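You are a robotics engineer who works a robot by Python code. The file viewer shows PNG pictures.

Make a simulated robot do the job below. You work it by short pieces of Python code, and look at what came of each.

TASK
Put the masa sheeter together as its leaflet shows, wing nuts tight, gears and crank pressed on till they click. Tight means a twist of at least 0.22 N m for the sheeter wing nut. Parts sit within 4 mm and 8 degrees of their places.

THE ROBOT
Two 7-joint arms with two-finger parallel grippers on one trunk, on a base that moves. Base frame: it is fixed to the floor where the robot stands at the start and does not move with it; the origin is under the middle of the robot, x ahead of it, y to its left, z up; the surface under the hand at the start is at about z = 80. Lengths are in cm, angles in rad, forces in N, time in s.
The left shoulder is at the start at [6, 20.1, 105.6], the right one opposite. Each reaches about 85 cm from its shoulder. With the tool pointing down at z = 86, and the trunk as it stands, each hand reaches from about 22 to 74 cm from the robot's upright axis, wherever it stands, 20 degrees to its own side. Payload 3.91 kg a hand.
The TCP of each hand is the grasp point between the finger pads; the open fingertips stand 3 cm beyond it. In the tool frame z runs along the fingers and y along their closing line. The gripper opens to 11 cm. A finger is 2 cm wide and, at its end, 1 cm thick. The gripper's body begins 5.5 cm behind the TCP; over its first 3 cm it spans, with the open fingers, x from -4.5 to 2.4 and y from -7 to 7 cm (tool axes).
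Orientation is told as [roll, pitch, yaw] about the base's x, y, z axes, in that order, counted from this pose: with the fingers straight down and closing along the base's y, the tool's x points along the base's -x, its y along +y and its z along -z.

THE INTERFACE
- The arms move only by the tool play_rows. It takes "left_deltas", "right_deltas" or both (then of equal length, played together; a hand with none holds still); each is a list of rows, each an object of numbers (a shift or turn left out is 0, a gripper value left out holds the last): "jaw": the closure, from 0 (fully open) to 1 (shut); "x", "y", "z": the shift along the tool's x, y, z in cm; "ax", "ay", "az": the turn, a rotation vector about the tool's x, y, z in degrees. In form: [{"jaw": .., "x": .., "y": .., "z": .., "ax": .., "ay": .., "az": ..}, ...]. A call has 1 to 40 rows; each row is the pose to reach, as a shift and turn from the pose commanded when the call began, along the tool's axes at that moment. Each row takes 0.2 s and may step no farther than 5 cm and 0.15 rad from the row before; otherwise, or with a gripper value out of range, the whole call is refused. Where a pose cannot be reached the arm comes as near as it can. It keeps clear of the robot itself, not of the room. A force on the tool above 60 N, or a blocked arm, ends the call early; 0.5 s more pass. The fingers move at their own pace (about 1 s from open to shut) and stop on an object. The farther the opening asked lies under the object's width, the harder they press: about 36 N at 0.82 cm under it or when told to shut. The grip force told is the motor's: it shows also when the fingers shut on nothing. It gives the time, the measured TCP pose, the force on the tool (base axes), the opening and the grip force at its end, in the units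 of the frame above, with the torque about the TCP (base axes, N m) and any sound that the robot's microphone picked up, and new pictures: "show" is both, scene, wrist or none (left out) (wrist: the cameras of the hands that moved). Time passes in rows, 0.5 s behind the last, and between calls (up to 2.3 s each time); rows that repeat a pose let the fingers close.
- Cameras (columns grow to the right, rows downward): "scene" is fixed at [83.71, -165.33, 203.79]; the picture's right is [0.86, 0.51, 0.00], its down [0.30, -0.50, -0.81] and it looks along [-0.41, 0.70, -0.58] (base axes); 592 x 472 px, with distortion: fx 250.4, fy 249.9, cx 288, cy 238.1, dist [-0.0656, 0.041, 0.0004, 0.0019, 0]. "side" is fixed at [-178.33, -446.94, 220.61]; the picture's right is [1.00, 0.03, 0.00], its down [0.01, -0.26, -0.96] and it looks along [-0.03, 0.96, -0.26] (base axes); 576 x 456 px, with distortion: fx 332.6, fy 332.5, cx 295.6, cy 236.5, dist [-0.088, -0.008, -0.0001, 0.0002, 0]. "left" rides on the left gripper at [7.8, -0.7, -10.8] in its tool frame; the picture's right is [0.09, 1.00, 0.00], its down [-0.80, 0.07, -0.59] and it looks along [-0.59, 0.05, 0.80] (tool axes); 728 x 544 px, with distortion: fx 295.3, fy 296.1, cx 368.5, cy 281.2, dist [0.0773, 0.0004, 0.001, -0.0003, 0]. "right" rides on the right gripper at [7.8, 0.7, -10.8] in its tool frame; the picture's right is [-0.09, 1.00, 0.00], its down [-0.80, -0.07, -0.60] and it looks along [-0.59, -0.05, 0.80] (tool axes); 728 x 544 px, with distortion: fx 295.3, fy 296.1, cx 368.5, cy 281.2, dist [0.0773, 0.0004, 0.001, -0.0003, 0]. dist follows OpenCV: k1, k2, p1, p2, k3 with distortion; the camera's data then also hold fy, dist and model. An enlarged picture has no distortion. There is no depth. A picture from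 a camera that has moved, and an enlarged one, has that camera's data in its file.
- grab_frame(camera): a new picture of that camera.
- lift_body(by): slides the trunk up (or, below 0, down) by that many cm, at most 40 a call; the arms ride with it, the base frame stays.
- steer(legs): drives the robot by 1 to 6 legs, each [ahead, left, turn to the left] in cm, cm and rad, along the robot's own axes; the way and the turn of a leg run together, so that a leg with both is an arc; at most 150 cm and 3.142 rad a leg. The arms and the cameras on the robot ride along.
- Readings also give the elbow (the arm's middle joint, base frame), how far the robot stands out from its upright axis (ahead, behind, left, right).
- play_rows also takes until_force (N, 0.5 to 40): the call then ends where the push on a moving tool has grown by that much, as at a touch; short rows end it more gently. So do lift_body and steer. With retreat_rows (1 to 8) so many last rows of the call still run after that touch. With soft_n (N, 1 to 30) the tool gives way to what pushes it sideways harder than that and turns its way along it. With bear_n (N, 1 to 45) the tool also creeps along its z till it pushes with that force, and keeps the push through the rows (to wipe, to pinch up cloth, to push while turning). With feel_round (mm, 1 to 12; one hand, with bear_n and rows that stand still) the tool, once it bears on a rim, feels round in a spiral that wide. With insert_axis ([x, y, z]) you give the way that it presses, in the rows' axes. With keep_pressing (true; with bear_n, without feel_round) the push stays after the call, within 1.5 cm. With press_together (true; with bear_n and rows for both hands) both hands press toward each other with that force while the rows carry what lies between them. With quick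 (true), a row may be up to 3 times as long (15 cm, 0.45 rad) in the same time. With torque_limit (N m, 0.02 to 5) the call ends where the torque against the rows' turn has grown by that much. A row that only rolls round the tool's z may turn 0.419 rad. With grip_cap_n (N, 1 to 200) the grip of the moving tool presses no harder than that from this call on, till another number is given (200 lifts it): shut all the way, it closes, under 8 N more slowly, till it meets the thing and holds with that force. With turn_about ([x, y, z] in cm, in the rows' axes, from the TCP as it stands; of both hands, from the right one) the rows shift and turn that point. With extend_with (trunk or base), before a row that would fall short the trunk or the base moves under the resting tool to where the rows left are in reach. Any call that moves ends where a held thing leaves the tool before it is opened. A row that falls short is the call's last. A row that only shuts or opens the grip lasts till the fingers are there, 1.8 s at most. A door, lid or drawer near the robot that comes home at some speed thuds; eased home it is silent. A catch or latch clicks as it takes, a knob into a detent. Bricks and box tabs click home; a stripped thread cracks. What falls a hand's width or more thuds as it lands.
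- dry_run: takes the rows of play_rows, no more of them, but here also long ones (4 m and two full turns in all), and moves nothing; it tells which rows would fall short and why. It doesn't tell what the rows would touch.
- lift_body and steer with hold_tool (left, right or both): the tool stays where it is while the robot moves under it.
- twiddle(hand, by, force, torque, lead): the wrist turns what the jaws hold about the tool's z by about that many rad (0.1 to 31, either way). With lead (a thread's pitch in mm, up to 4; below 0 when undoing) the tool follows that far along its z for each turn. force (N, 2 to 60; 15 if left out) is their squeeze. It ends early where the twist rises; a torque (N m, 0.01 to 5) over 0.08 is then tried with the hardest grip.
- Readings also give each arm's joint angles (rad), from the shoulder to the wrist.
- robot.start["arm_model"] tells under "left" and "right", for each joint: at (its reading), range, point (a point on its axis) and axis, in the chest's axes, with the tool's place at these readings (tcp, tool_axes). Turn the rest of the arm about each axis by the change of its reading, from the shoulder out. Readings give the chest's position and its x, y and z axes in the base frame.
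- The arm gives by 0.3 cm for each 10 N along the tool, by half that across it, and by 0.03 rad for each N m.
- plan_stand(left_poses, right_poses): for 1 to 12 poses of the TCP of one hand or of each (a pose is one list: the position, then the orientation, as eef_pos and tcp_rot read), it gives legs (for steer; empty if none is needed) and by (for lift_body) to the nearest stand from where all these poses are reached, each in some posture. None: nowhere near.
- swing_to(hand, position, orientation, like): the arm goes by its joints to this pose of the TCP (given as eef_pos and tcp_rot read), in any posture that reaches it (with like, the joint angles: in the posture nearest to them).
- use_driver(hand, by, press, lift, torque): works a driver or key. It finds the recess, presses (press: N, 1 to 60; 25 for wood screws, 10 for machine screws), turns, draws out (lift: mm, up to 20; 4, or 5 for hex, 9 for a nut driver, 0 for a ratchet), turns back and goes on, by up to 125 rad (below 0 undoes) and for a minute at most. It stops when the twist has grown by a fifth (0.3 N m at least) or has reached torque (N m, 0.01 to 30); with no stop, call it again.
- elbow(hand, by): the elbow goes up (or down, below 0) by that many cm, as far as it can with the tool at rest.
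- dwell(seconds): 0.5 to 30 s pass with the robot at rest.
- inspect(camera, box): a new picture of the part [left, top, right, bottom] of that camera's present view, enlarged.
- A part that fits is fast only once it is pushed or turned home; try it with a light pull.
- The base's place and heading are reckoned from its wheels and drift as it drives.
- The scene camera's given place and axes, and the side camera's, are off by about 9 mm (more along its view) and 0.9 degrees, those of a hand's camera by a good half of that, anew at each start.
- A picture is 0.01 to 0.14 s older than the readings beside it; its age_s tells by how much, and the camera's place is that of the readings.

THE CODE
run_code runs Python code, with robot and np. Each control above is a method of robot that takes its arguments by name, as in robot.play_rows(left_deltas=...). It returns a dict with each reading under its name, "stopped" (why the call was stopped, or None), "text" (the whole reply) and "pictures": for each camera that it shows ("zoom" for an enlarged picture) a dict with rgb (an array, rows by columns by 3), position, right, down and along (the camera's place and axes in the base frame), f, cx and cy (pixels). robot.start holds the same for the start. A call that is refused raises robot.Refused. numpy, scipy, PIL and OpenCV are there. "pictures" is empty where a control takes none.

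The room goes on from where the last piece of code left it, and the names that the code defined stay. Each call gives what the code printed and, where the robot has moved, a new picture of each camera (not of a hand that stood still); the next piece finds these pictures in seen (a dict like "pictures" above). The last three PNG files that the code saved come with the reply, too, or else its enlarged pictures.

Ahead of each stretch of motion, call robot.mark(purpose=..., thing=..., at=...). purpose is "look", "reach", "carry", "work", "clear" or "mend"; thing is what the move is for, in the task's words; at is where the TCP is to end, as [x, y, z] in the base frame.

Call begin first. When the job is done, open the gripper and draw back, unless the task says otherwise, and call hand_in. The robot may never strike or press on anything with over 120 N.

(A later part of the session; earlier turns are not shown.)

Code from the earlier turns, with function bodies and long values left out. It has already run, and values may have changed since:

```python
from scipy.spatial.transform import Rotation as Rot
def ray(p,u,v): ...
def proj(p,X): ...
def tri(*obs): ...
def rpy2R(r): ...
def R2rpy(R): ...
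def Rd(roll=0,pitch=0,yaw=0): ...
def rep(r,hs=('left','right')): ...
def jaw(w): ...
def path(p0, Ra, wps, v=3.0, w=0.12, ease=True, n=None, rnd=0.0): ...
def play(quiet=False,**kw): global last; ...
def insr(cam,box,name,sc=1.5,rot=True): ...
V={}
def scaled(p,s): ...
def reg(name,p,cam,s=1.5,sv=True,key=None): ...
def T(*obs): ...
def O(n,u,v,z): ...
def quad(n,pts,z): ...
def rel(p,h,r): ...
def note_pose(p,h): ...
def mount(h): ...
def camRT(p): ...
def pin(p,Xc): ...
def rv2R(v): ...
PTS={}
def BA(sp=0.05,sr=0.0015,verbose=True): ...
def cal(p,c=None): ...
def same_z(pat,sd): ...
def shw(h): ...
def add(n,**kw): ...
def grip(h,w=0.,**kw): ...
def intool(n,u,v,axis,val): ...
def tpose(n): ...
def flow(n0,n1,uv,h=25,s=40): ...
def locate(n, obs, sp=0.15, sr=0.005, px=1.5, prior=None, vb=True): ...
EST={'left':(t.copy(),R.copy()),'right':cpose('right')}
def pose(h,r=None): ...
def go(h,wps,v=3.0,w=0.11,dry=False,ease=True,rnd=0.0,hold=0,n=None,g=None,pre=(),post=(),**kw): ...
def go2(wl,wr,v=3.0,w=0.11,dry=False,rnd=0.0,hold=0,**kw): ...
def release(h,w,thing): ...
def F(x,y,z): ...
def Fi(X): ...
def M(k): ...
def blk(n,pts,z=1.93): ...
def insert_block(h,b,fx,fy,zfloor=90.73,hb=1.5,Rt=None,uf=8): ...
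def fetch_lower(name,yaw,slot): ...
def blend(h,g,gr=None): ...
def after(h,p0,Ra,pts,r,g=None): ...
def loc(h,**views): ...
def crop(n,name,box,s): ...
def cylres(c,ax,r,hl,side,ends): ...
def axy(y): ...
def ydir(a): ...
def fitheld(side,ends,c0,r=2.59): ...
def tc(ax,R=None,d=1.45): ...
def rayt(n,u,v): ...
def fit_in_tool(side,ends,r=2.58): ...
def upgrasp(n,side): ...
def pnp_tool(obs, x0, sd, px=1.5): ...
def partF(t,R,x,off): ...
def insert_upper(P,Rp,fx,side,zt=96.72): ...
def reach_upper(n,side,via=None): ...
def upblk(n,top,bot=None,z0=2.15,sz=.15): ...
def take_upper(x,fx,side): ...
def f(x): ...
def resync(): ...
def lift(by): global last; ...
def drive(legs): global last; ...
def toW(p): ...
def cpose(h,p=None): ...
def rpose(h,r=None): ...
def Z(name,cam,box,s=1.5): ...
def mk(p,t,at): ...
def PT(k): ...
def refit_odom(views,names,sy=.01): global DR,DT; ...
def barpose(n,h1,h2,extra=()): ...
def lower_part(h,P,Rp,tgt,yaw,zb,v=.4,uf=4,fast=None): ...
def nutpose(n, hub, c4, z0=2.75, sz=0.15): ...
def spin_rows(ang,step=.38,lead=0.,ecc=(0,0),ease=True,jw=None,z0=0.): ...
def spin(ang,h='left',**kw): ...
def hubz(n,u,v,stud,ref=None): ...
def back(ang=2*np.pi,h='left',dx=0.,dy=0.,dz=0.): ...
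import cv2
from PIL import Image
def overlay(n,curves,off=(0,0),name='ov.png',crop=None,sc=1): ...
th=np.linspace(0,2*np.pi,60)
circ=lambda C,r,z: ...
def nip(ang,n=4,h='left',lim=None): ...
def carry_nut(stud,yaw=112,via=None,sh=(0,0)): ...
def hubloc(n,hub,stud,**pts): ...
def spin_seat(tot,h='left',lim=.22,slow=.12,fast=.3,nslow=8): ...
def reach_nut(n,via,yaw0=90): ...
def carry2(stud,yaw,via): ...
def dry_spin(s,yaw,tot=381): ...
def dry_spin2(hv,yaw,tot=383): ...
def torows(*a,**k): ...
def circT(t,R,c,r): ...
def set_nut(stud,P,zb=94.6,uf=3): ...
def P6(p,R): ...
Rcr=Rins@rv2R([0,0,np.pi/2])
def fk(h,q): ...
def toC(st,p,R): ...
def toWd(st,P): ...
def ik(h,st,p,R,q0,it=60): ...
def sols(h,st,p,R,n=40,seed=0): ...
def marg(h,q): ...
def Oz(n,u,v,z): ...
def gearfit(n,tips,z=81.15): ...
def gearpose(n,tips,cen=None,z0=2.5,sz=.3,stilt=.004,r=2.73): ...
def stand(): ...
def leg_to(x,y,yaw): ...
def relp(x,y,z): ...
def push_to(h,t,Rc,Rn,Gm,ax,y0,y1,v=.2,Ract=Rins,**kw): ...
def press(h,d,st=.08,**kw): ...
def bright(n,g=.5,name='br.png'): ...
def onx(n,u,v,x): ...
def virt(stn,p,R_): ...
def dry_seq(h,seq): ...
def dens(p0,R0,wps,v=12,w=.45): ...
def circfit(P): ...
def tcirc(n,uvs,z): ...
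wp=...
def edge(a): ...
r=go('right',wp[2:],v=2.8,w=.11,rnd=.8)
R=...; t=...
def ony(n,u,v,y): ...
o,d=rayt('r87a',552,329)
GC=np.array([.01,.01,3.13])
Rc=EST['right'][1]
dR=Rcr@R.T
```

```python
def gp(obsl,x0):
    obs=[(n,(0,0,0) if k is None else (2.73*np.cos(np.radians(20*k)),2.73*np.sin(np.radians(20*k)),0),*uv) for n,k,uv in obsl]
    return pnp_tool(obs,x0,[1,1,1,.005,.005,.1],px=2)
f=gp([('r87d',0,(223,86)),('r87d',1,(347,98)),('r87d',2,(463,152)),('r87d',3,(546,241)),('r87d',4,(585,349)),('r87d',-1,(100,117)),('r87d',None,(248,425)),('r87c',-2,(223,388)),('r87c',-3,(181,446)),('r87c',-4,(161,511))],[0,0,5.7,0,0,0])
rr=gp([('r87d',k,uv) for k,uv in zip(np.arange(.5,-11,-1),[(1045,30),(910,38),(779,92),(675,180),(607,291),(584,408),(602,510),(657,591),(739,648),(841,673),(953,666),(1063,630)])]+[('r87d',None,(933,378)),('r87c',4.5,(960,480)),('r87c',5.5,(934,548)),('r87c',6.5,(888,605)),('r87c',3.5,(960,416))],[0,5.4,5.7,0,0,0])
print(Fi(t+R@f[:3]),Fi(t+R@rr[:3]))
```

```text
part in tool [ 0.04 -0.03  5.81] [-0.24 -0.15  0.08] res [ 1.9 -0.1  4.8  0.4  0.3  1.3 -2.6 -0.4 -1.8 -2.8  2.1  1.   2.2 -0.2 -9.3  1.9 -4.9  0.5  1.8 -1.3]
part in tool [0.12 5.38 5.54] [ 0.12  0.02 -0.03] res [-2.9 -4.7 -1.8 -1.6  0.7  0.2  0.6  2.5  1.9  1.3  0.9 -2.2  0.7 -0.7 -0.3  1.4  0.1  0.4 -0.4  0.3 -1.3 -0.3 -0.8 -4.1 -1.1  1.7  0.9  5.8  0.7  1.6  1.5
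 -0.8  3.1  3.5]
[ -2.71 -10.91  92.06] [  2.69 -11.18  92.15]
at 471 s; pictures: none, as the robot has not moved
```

```python
rows=[dict(x=.09,y=-.03,z=.35),dict(x=.09,y=-.03,z=.7)]+[dict(x=.09,y=-.03,z=float(z)) for z in np.arange(.9,2.31,.2)]
r=play(right_deltas=rows,until_force=6);print(Fi((cpose('right')[0]+rpose('right')[0])/2))
Z('r88a','right',[285,205,465,345]);Z('r88c','right',[290,105,550,280])
```

```text
t 473.5 stopped: None
  right [ 52.94 -18.63  92.21] rpy [  9.    89.9  -78.67] F [0.6, -0.1, -1.6] M [-0.07, 0.01, -0.07] w 2.31 g 36.1 q [-1.1  -1.13 -2.18  1.8   0.02  1.5   0.79]
  | right joints allow a turn about the tool's z of: [2.443, -4.189]
[ -2.75 -14.29  92.17]
at 473 s; pictures: scene, right, side, r88a.png, r88c.png
```

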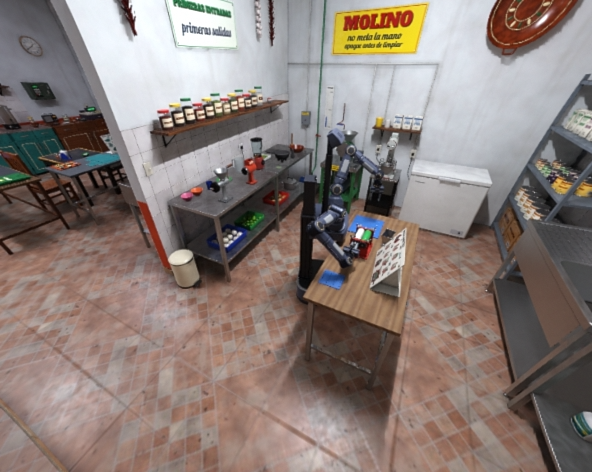

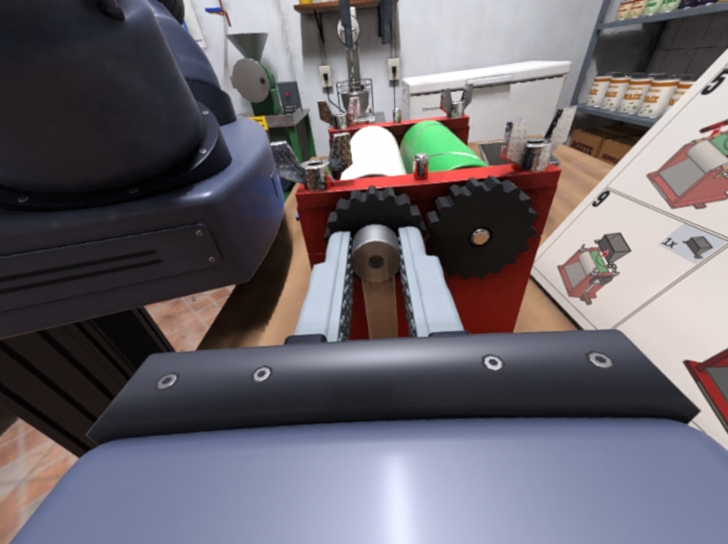

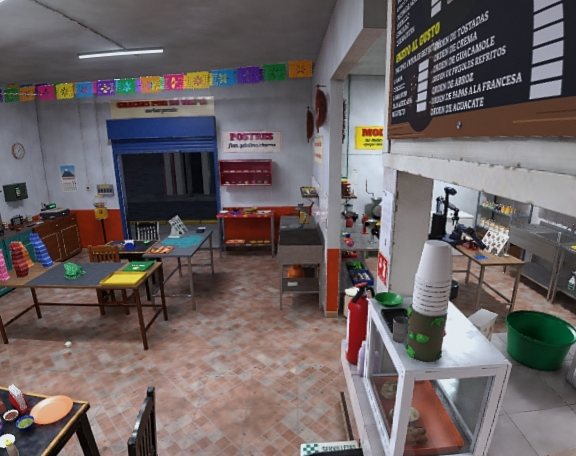

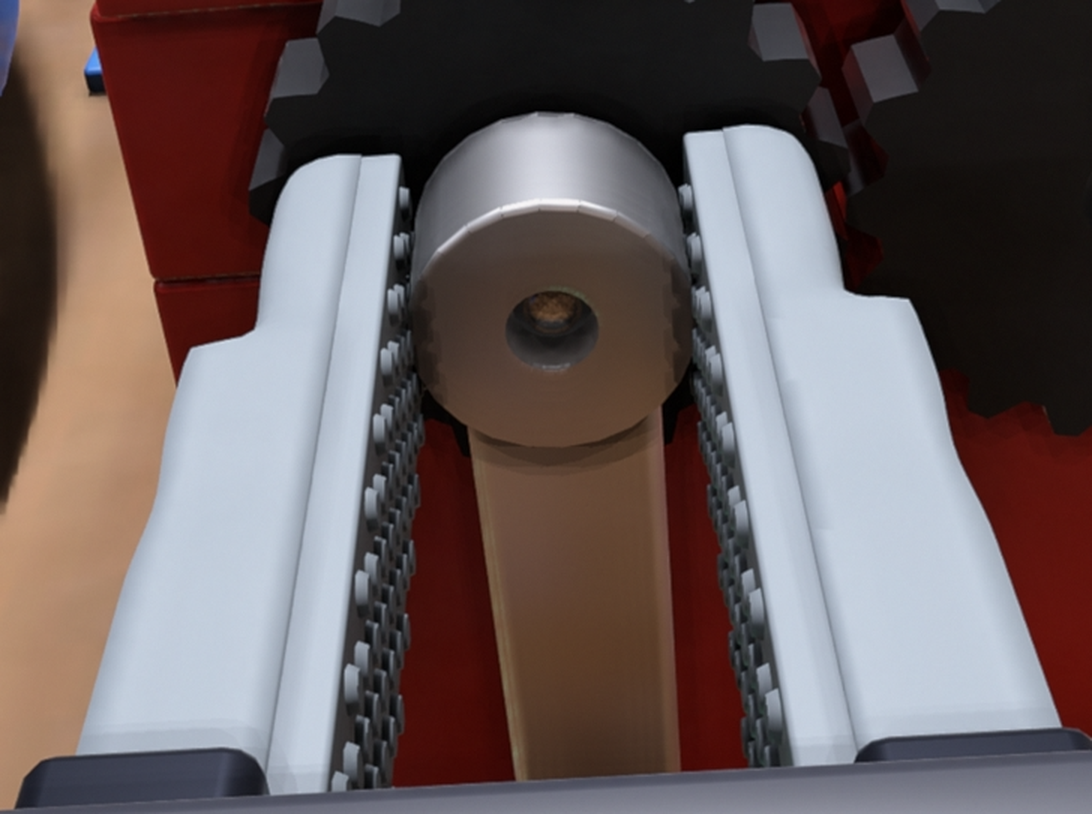

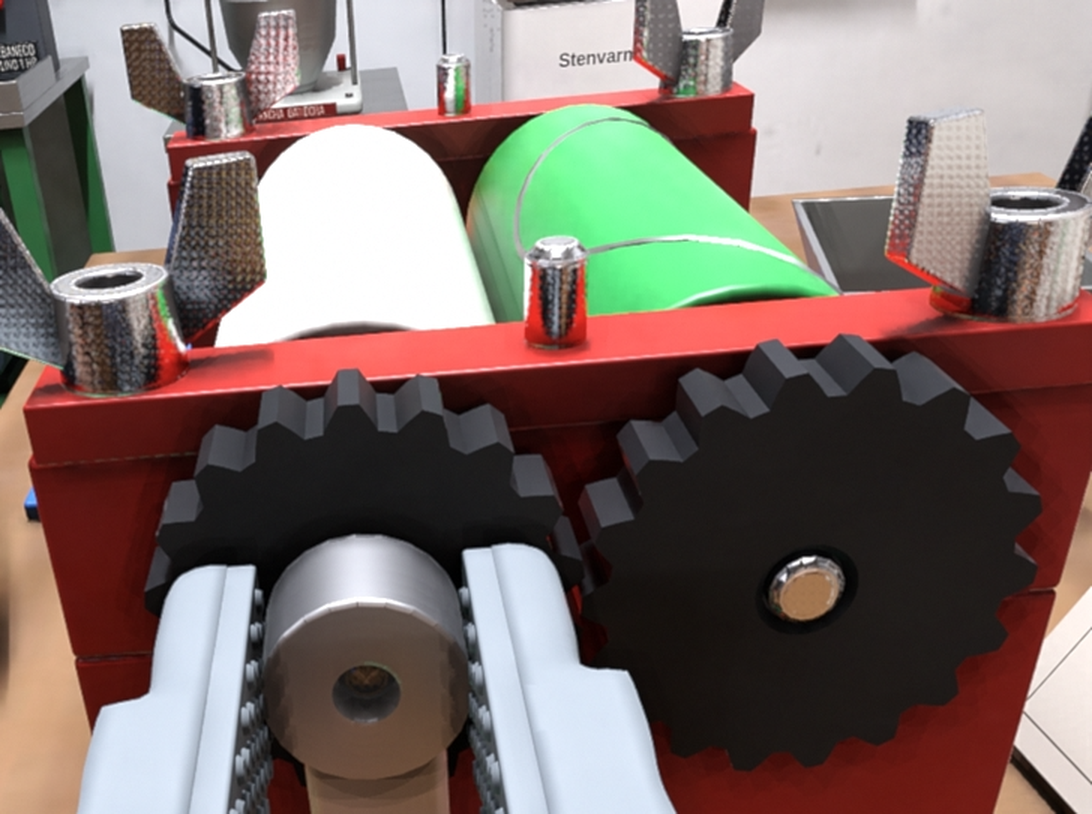

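```python
mk('work','crank',F(-2.68,-13.9,92.2))
r=press('right',1.15,until_force=22)
Z('r89a','right',[285,205,465,345]);Z('r89c','right',[290,105,550,280])
```

```text
t 476.6 stopped: None
  right [ 53.12 -18.14  92.23] rpy [  4.64  89.78 -82.85] F [1.0, -18.7, 2.5] M [0.0, -0.01, 0.03] w 2.31 g 35.8 q [-1.1  -1.13 -2.18  1.82  0.02  1.48  0.8 ]
  | right joints allow a turn about the tool's z of: [2.443, -4.189]
  | heard: snap
tcp [ -2.64 -13.82  92.19]
at 477 s; pictures: scene, right, side, r89a.png, r89c.png
```

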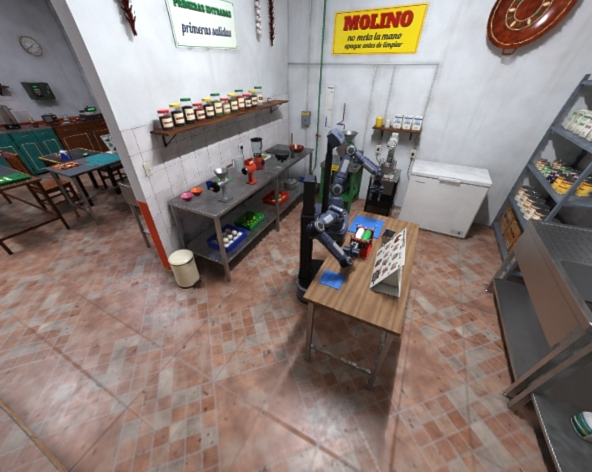

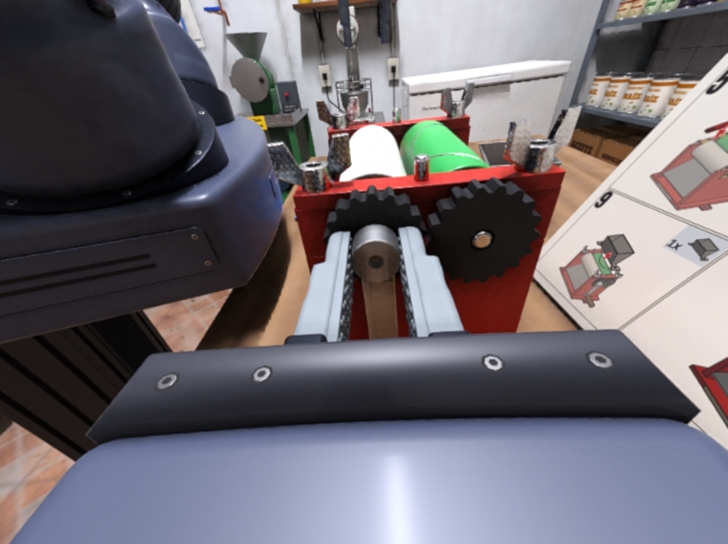

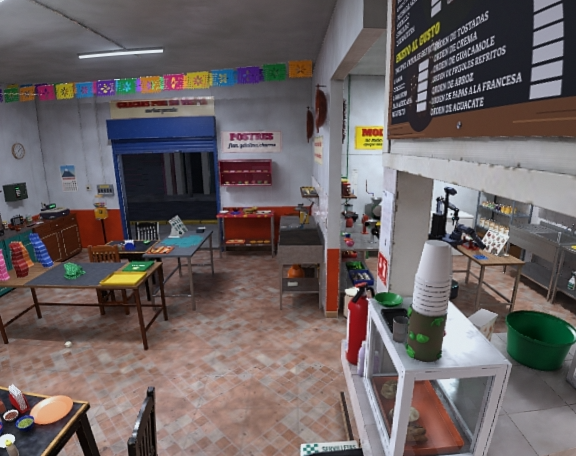

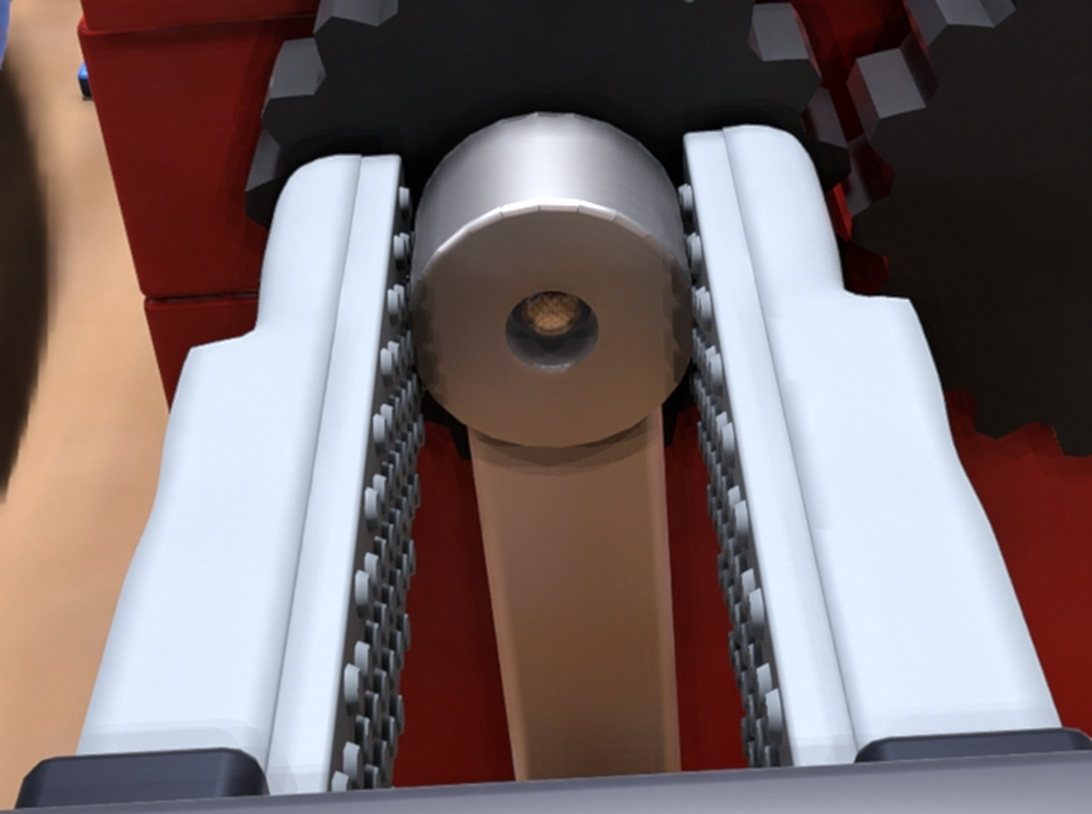

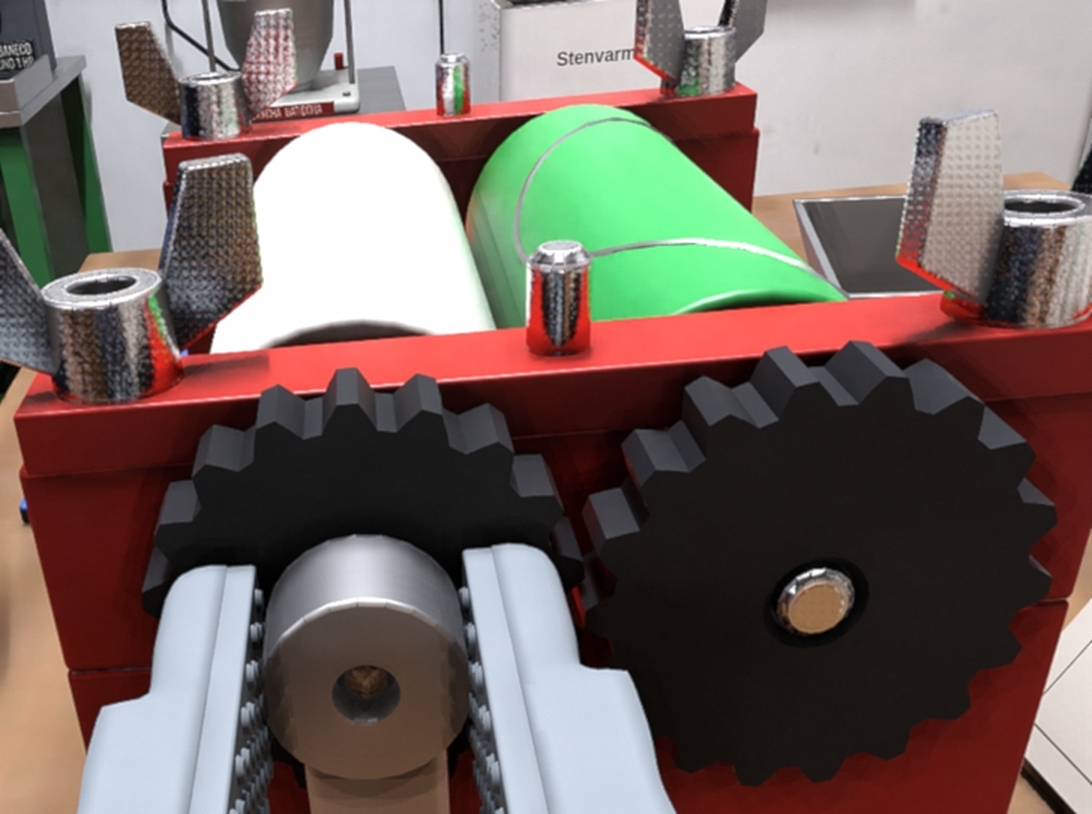

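```python
r=press('right',-1.05,st=.25)
Z('r90a','right',[285,205,465,345]);Z('r90c','right',[290,105,550,280])
```

```text
t 477.9 stopped: None
  right [ 53.15 -18.18  92.24] rpy [  4.35  89.78 -83.14] F [0.5, 1.3, -2.4] M [-0.09, -0.02, -0.1] w 2.31 g 36.2 q [-1.1  -1.13 -2.18  1.81  0.01  1.49  0.8 ]
  | right joints allow a turn about the tool's z of: [2.443, -4.189]
tcp [ -2.61 -13.85  92.2 ]
at 478 s; pictures: scene, side, r90a.png, r90c.png
```

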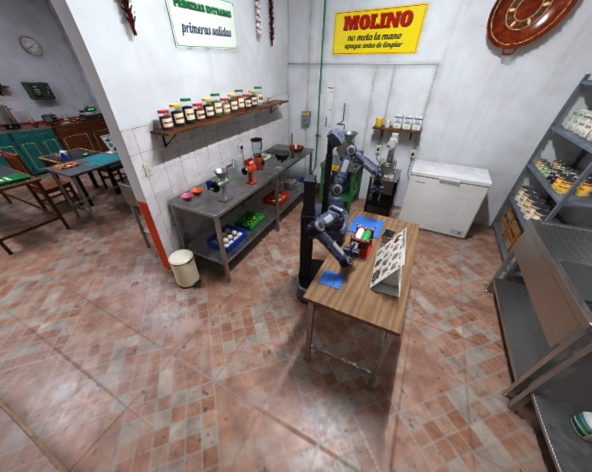

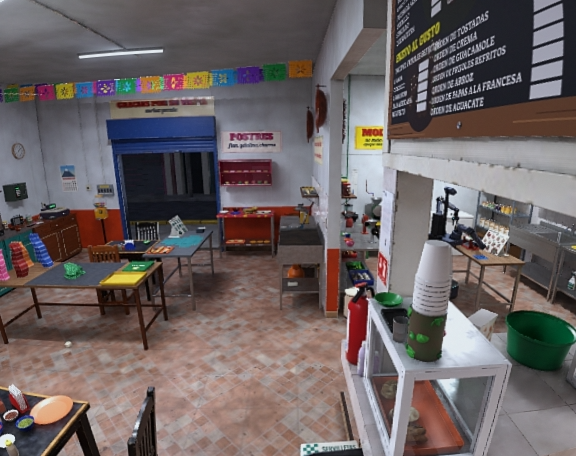

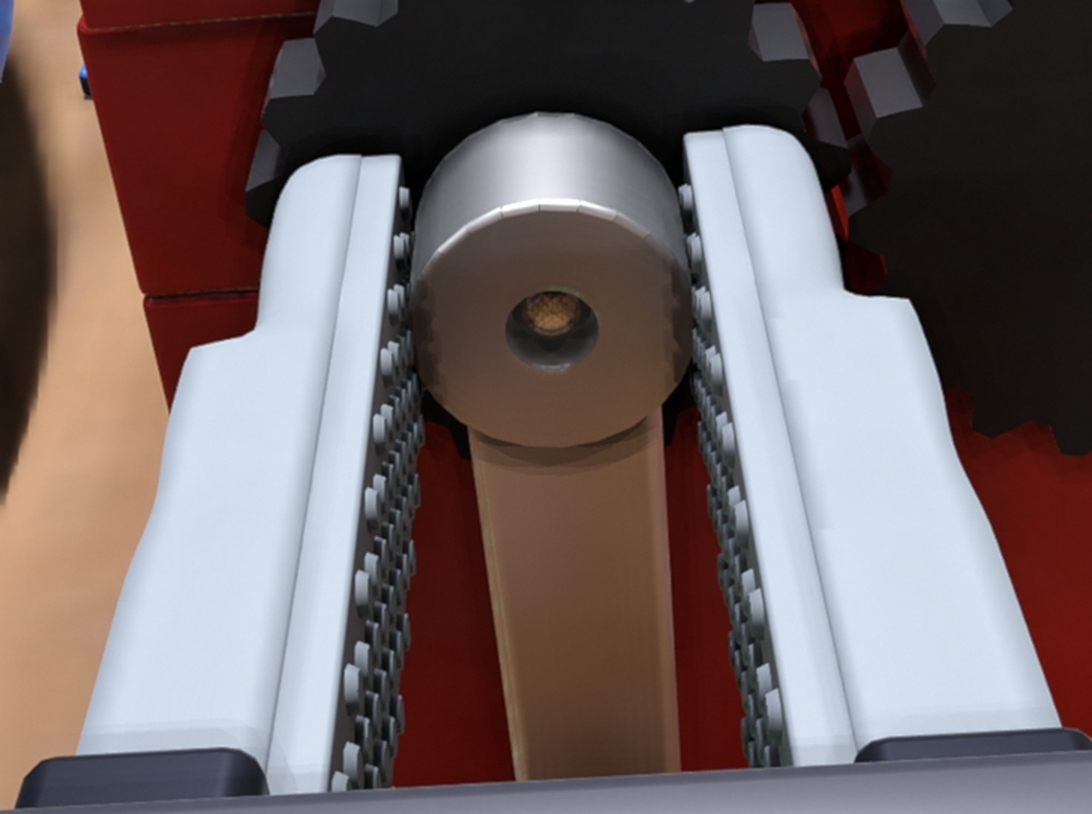

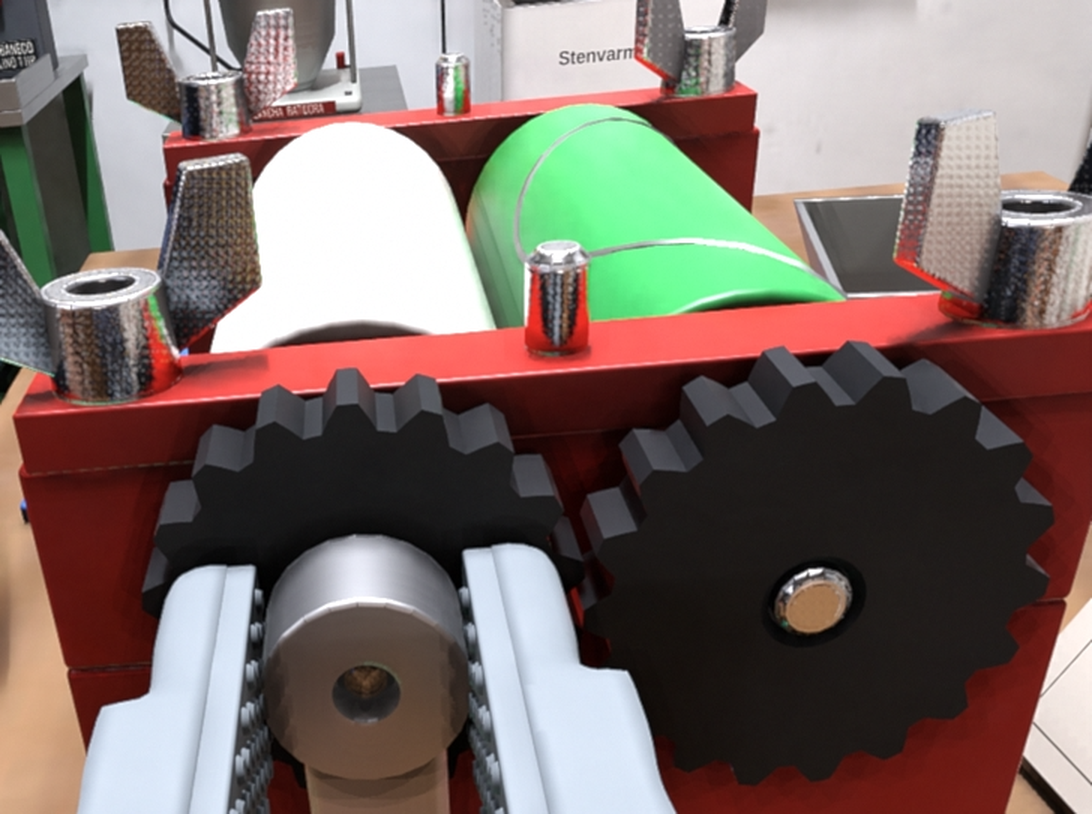

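```python
def rcirc(x,y,z=92.19,r=2.58): return [F(x+r*np.cos(a),y,z+r*np.sin(a)) for a in th]
def ov2(n,curves,name):
    im=V[n]['rgb'].copy();p=cal(n)
    for col,P in curves: cv2.polylines(im,[np.round(proj(p,P)*16).astype(np.int32)],False,col,1,cv2.LINE_AA,4)
    Image.fromarray(im).save(name)
cols=[(255,255,0),(0,255,255),(255,0,255)]
ov2('l55b',[(c_,rcirc(2.74,y)) for c_,y in zip(cols,(6.7,7.0,7.3))]+[(c_,rcirc(2.74,-y)) for c_,y in zip(cols,(6.7,7.0,7.3))],'o1.png')
ov2('l49c',[(c_,rcirc(2.74,-y)) for c_,y in zip(cols,(6.7,7.0,7.3))]+[(c_,rcirc(-2.67,-y)) for c_,y in zip(cols,(6.7,7.0,7.3))],'o2.png')
ov2('r61a',[(c_,rcirc(2.74,y)) for c_,y in zip(cols,(6.7,7.0,7.3))]+[(c_,rcirc(-2.67,y)) for c_,y in zip(cols,(6.7,7.0,7.3))],'o3.png')
```

```text
at 478 s; pictures: o1.png, o2.png, o3.png
```

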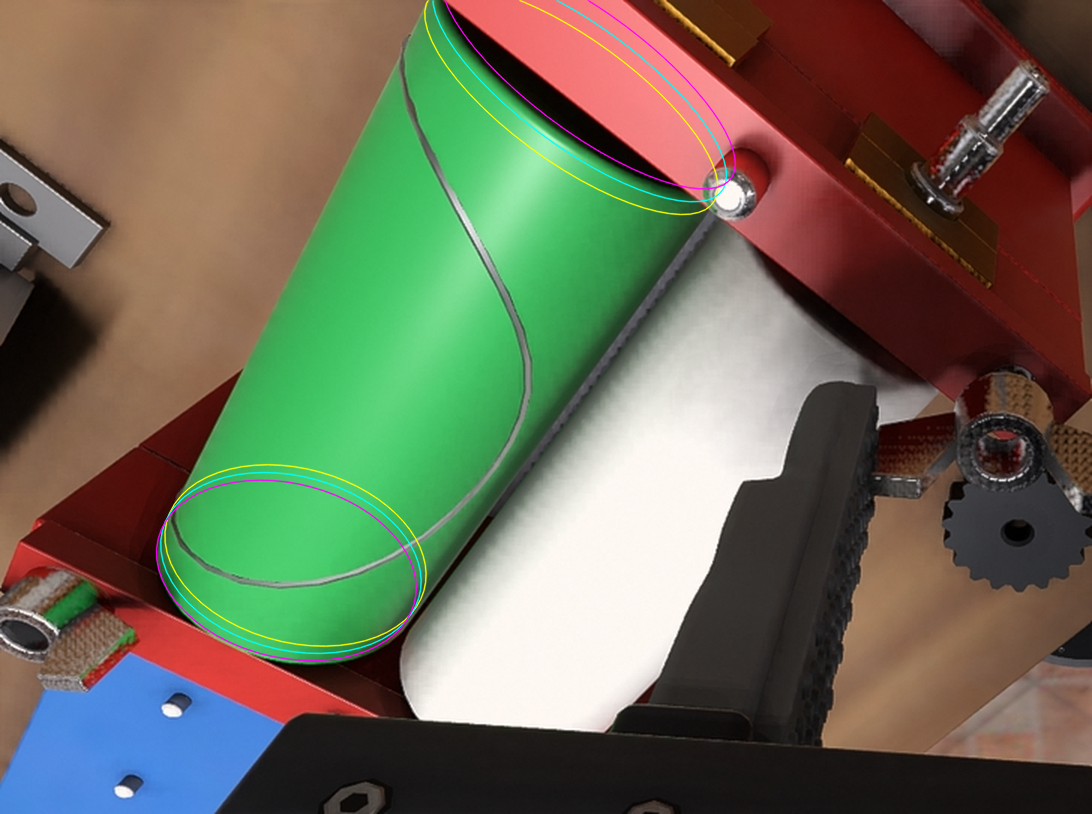

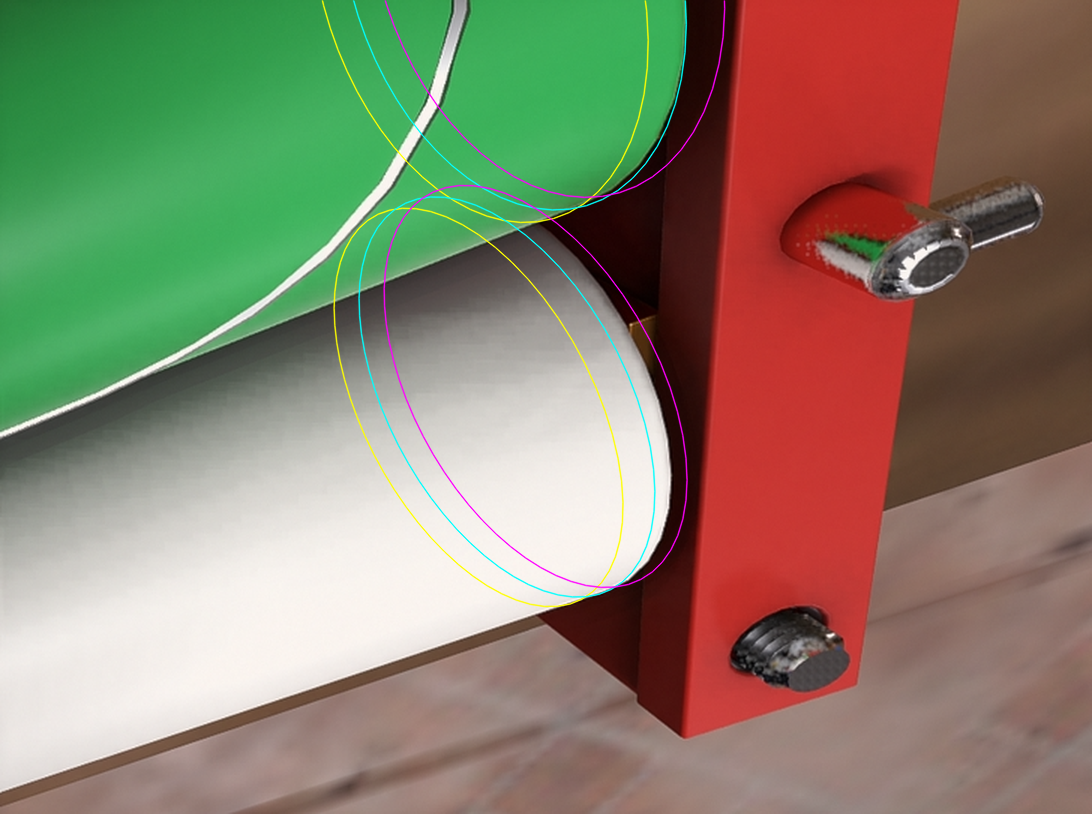

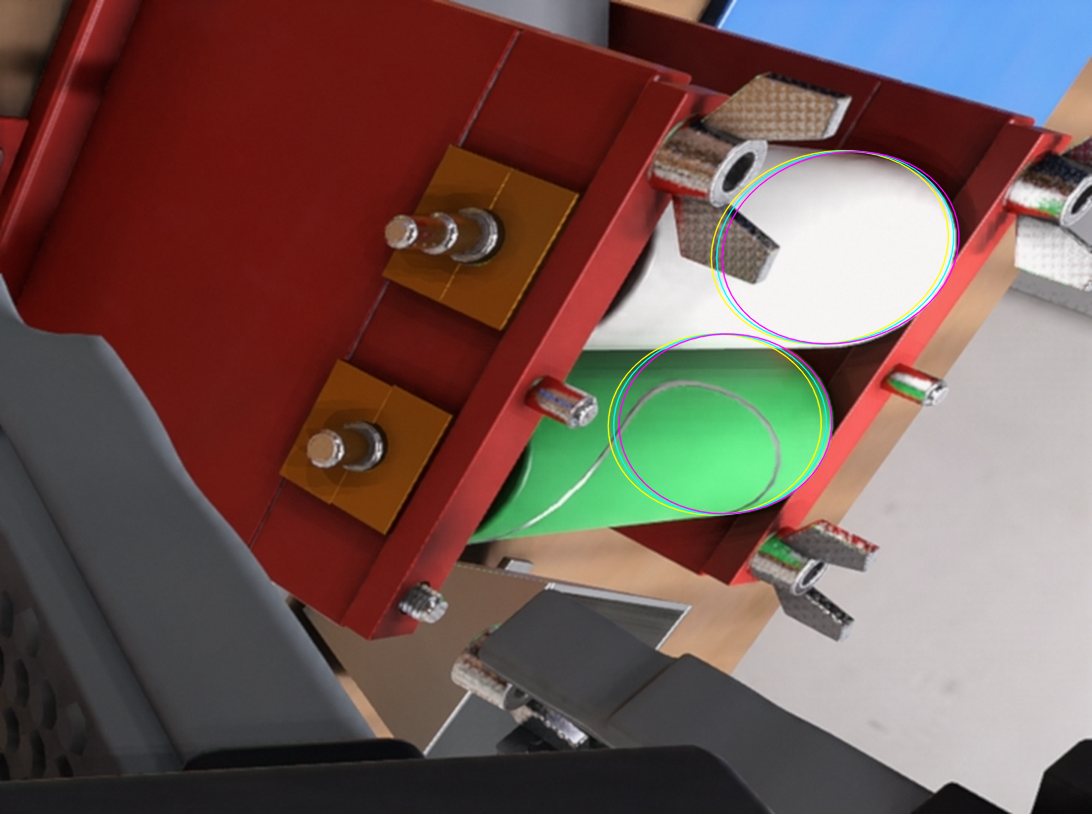

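```python
r=press('right',-.42,st=.14)
Z('r91a','right',[285,205,465,345]);Z('r91c','right',[290,105,550,280])
```

```text
t 478.7 stopped: None
  right [ 53.16 -18.6   92.22] rpy [  5.56  89.84 -81.93] F [0.7, 6.1, -2.7] M [-0.05, 0.01, -0.07] w 2.31 g 35.4 q [-1.1  -1.13 -2.18  1.8   0.01  1.5   0.8 ]
  | right joints allow a turn about the tool's z of: [2.443, -4.189]
tcp [ -2.58 -14.24  92.14]
at 479 s; pictures: scene, right, side, r91a.png, r91c.png
```

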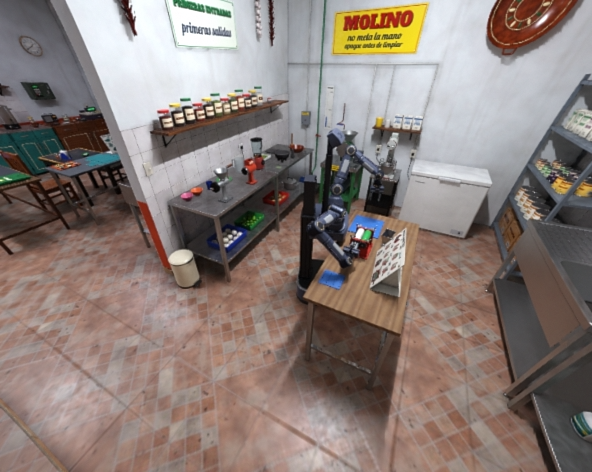

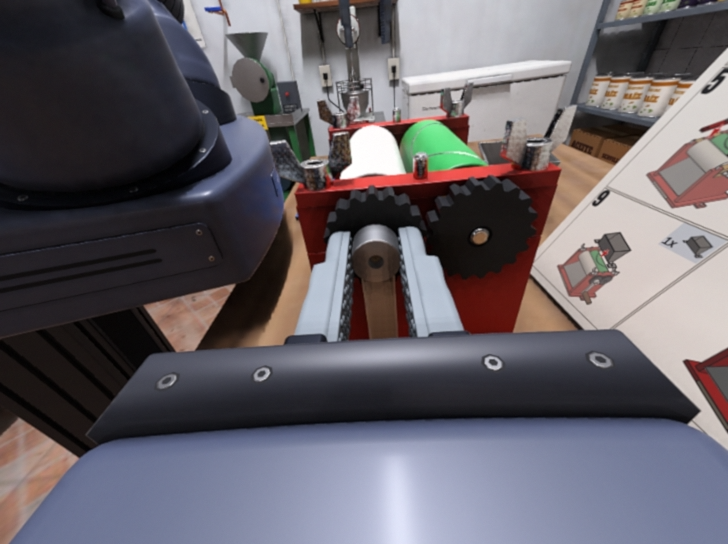

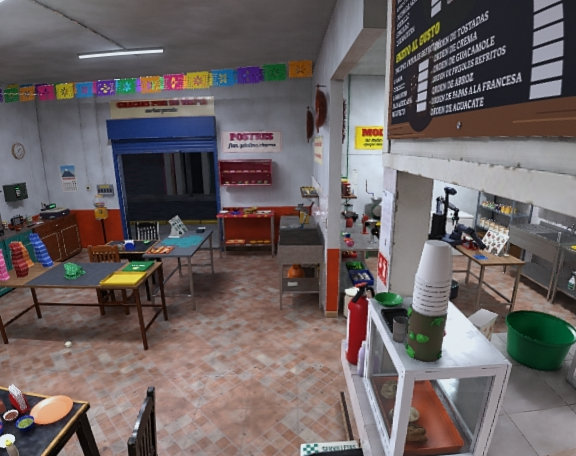

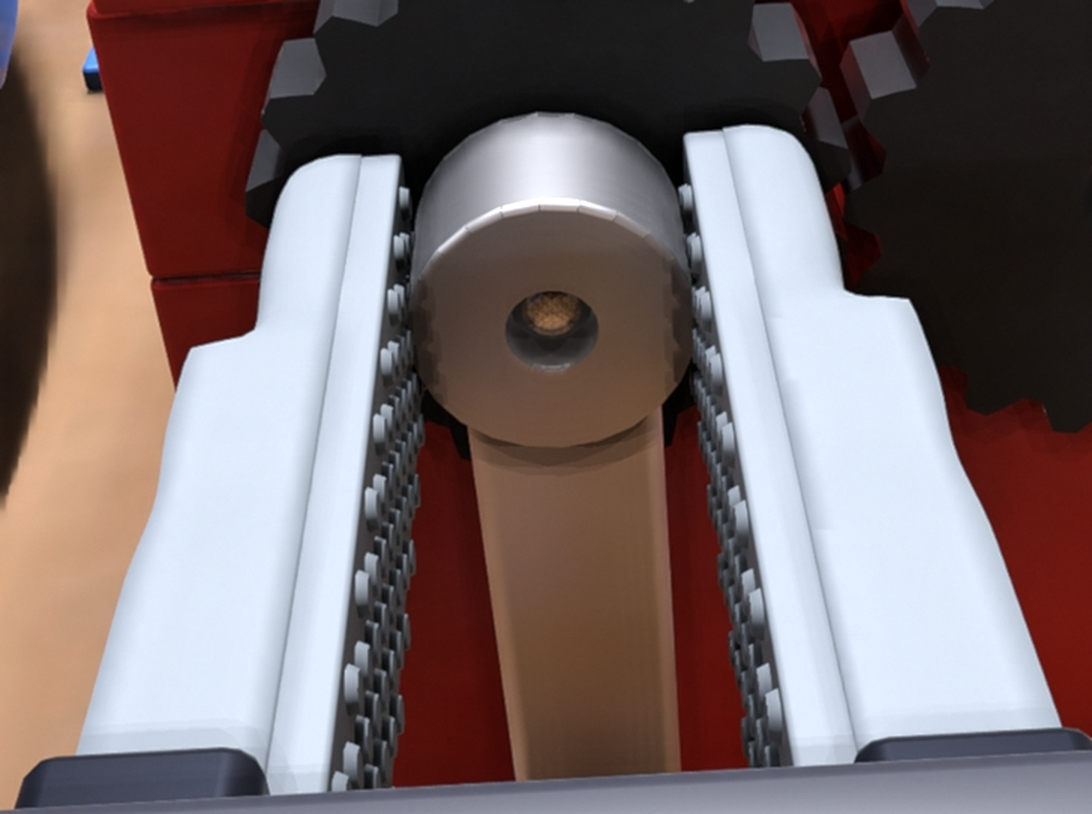

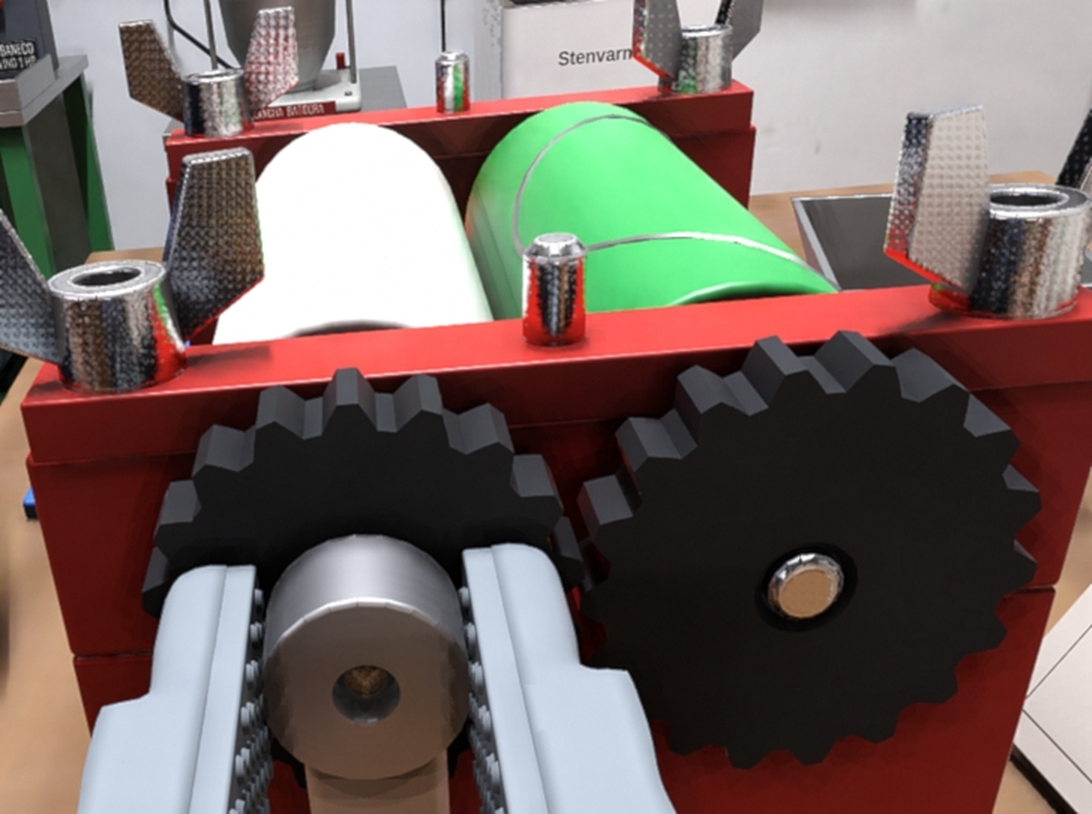

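```python
mk('clear','crank',F(-1.5,-24,98));r=grip('right',3.2,quiet=True);print(r['right_force']);resync();t,R=EST['right']
Z('r92c','right',[270,120,570,345])
HC=(PTS['hopH1']+PTS['hopH2'])/2;hy=np.degrees(np.arctan2(*(PTS['hopH2']-PTS['hopH1'])[1::-1]));print(HC,hy)
Rh=Rd(0,0,hy-180);gh=np.array([HC[0],HC[1],86.9])
wr=[(t+R@[0,0,-4],R),(F(-1.5,-24,97),R,4.5)]
wl=[([69.5,22,98],Rh,10.3),(gh+[0,0,5.5],Rh),(gh,Rh)]
d=go2(wl,wr,v=3.,w=.12,rnd=.8,dry=True)
```

```text
[-0.3, 0.3, 0.4]
[71.75 17.96 80.34] 82.36497021581819
16 every row is in reach
at 480 s; pictures: scene, right, side, r92c.png
```

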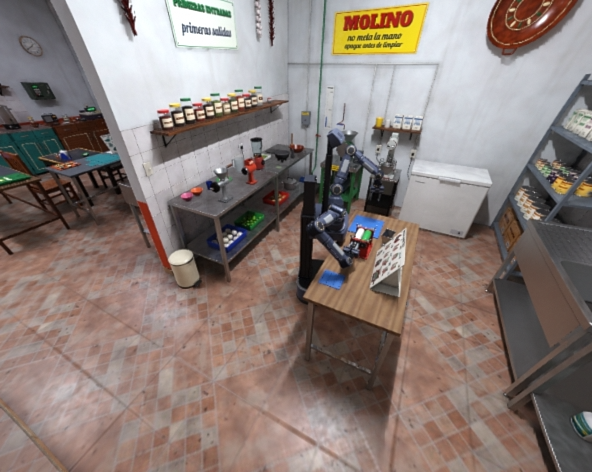

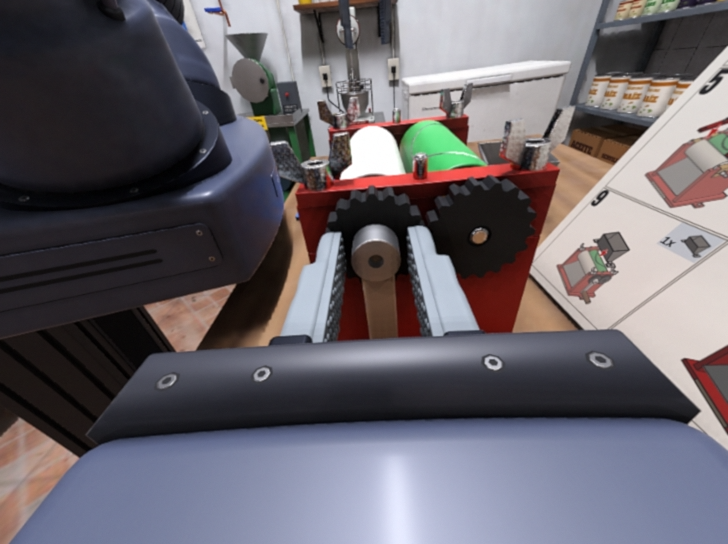

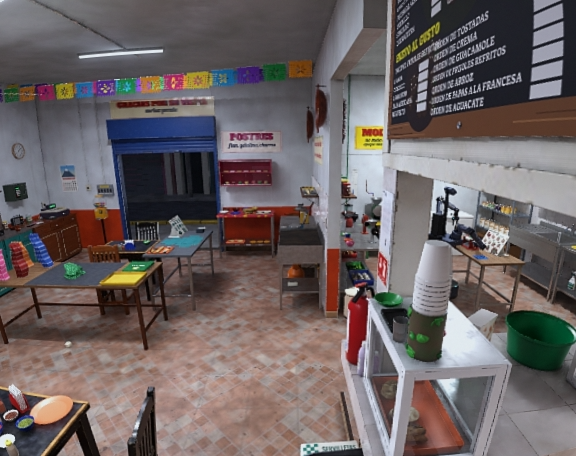

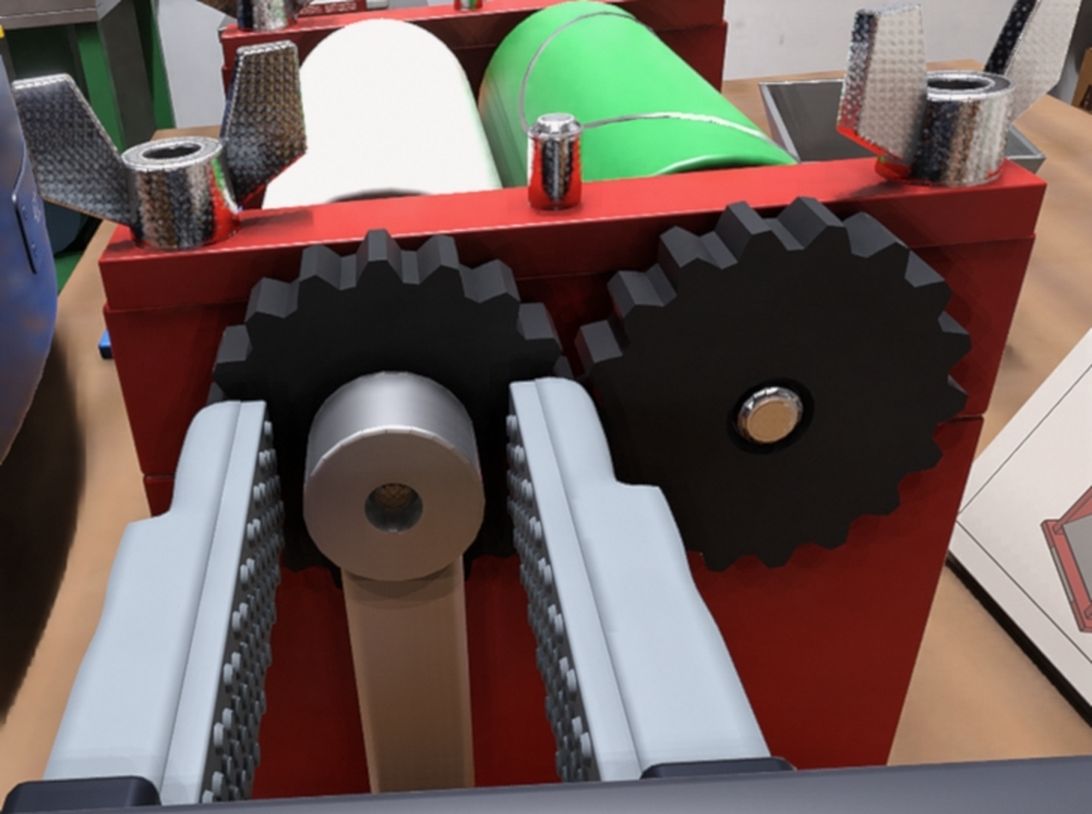

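```python
mk('reach','hopper',gh)
r=go2(wl,wr,v=3.,w=.12,rnd=.8)
Z('l93a','left',[200,0,530,250]);Z('l93b','left',[200,150,530,400]);Z('r93a','right',[270,120,570,345])
```

```text
t 484.3 stopped: None
  left [71.5  18.02 86.95] rpy [  0.11  -0.29 -97.63] F [0.7, 0.7, -0.9] M [0.0, 0.0, 0.02] w 10.28 g 0.0 q [-0.4   1.23  0.23  1.23 -0.64  0.98 -1.13]
  right [ 54.64 -28.44  97.  ] rpy [ -36.9    89.73 -124.39] F [-0.7, 0.5, 0.0] M [0.04, -0.02, 0.04] w 4.49 g 0.0 q [-1.09 -1.06 -2.12  1.51  0.09  1.83  0.87]
  | left joints allow a turn about the tool's z of: [2.094, -4.887]
  | right joints allow a turn about the tool's z of: [2.443, -4.189]
at 484 s; pictures: scene, right, left, side, l93a.png, l93b.png, r93a.png
```

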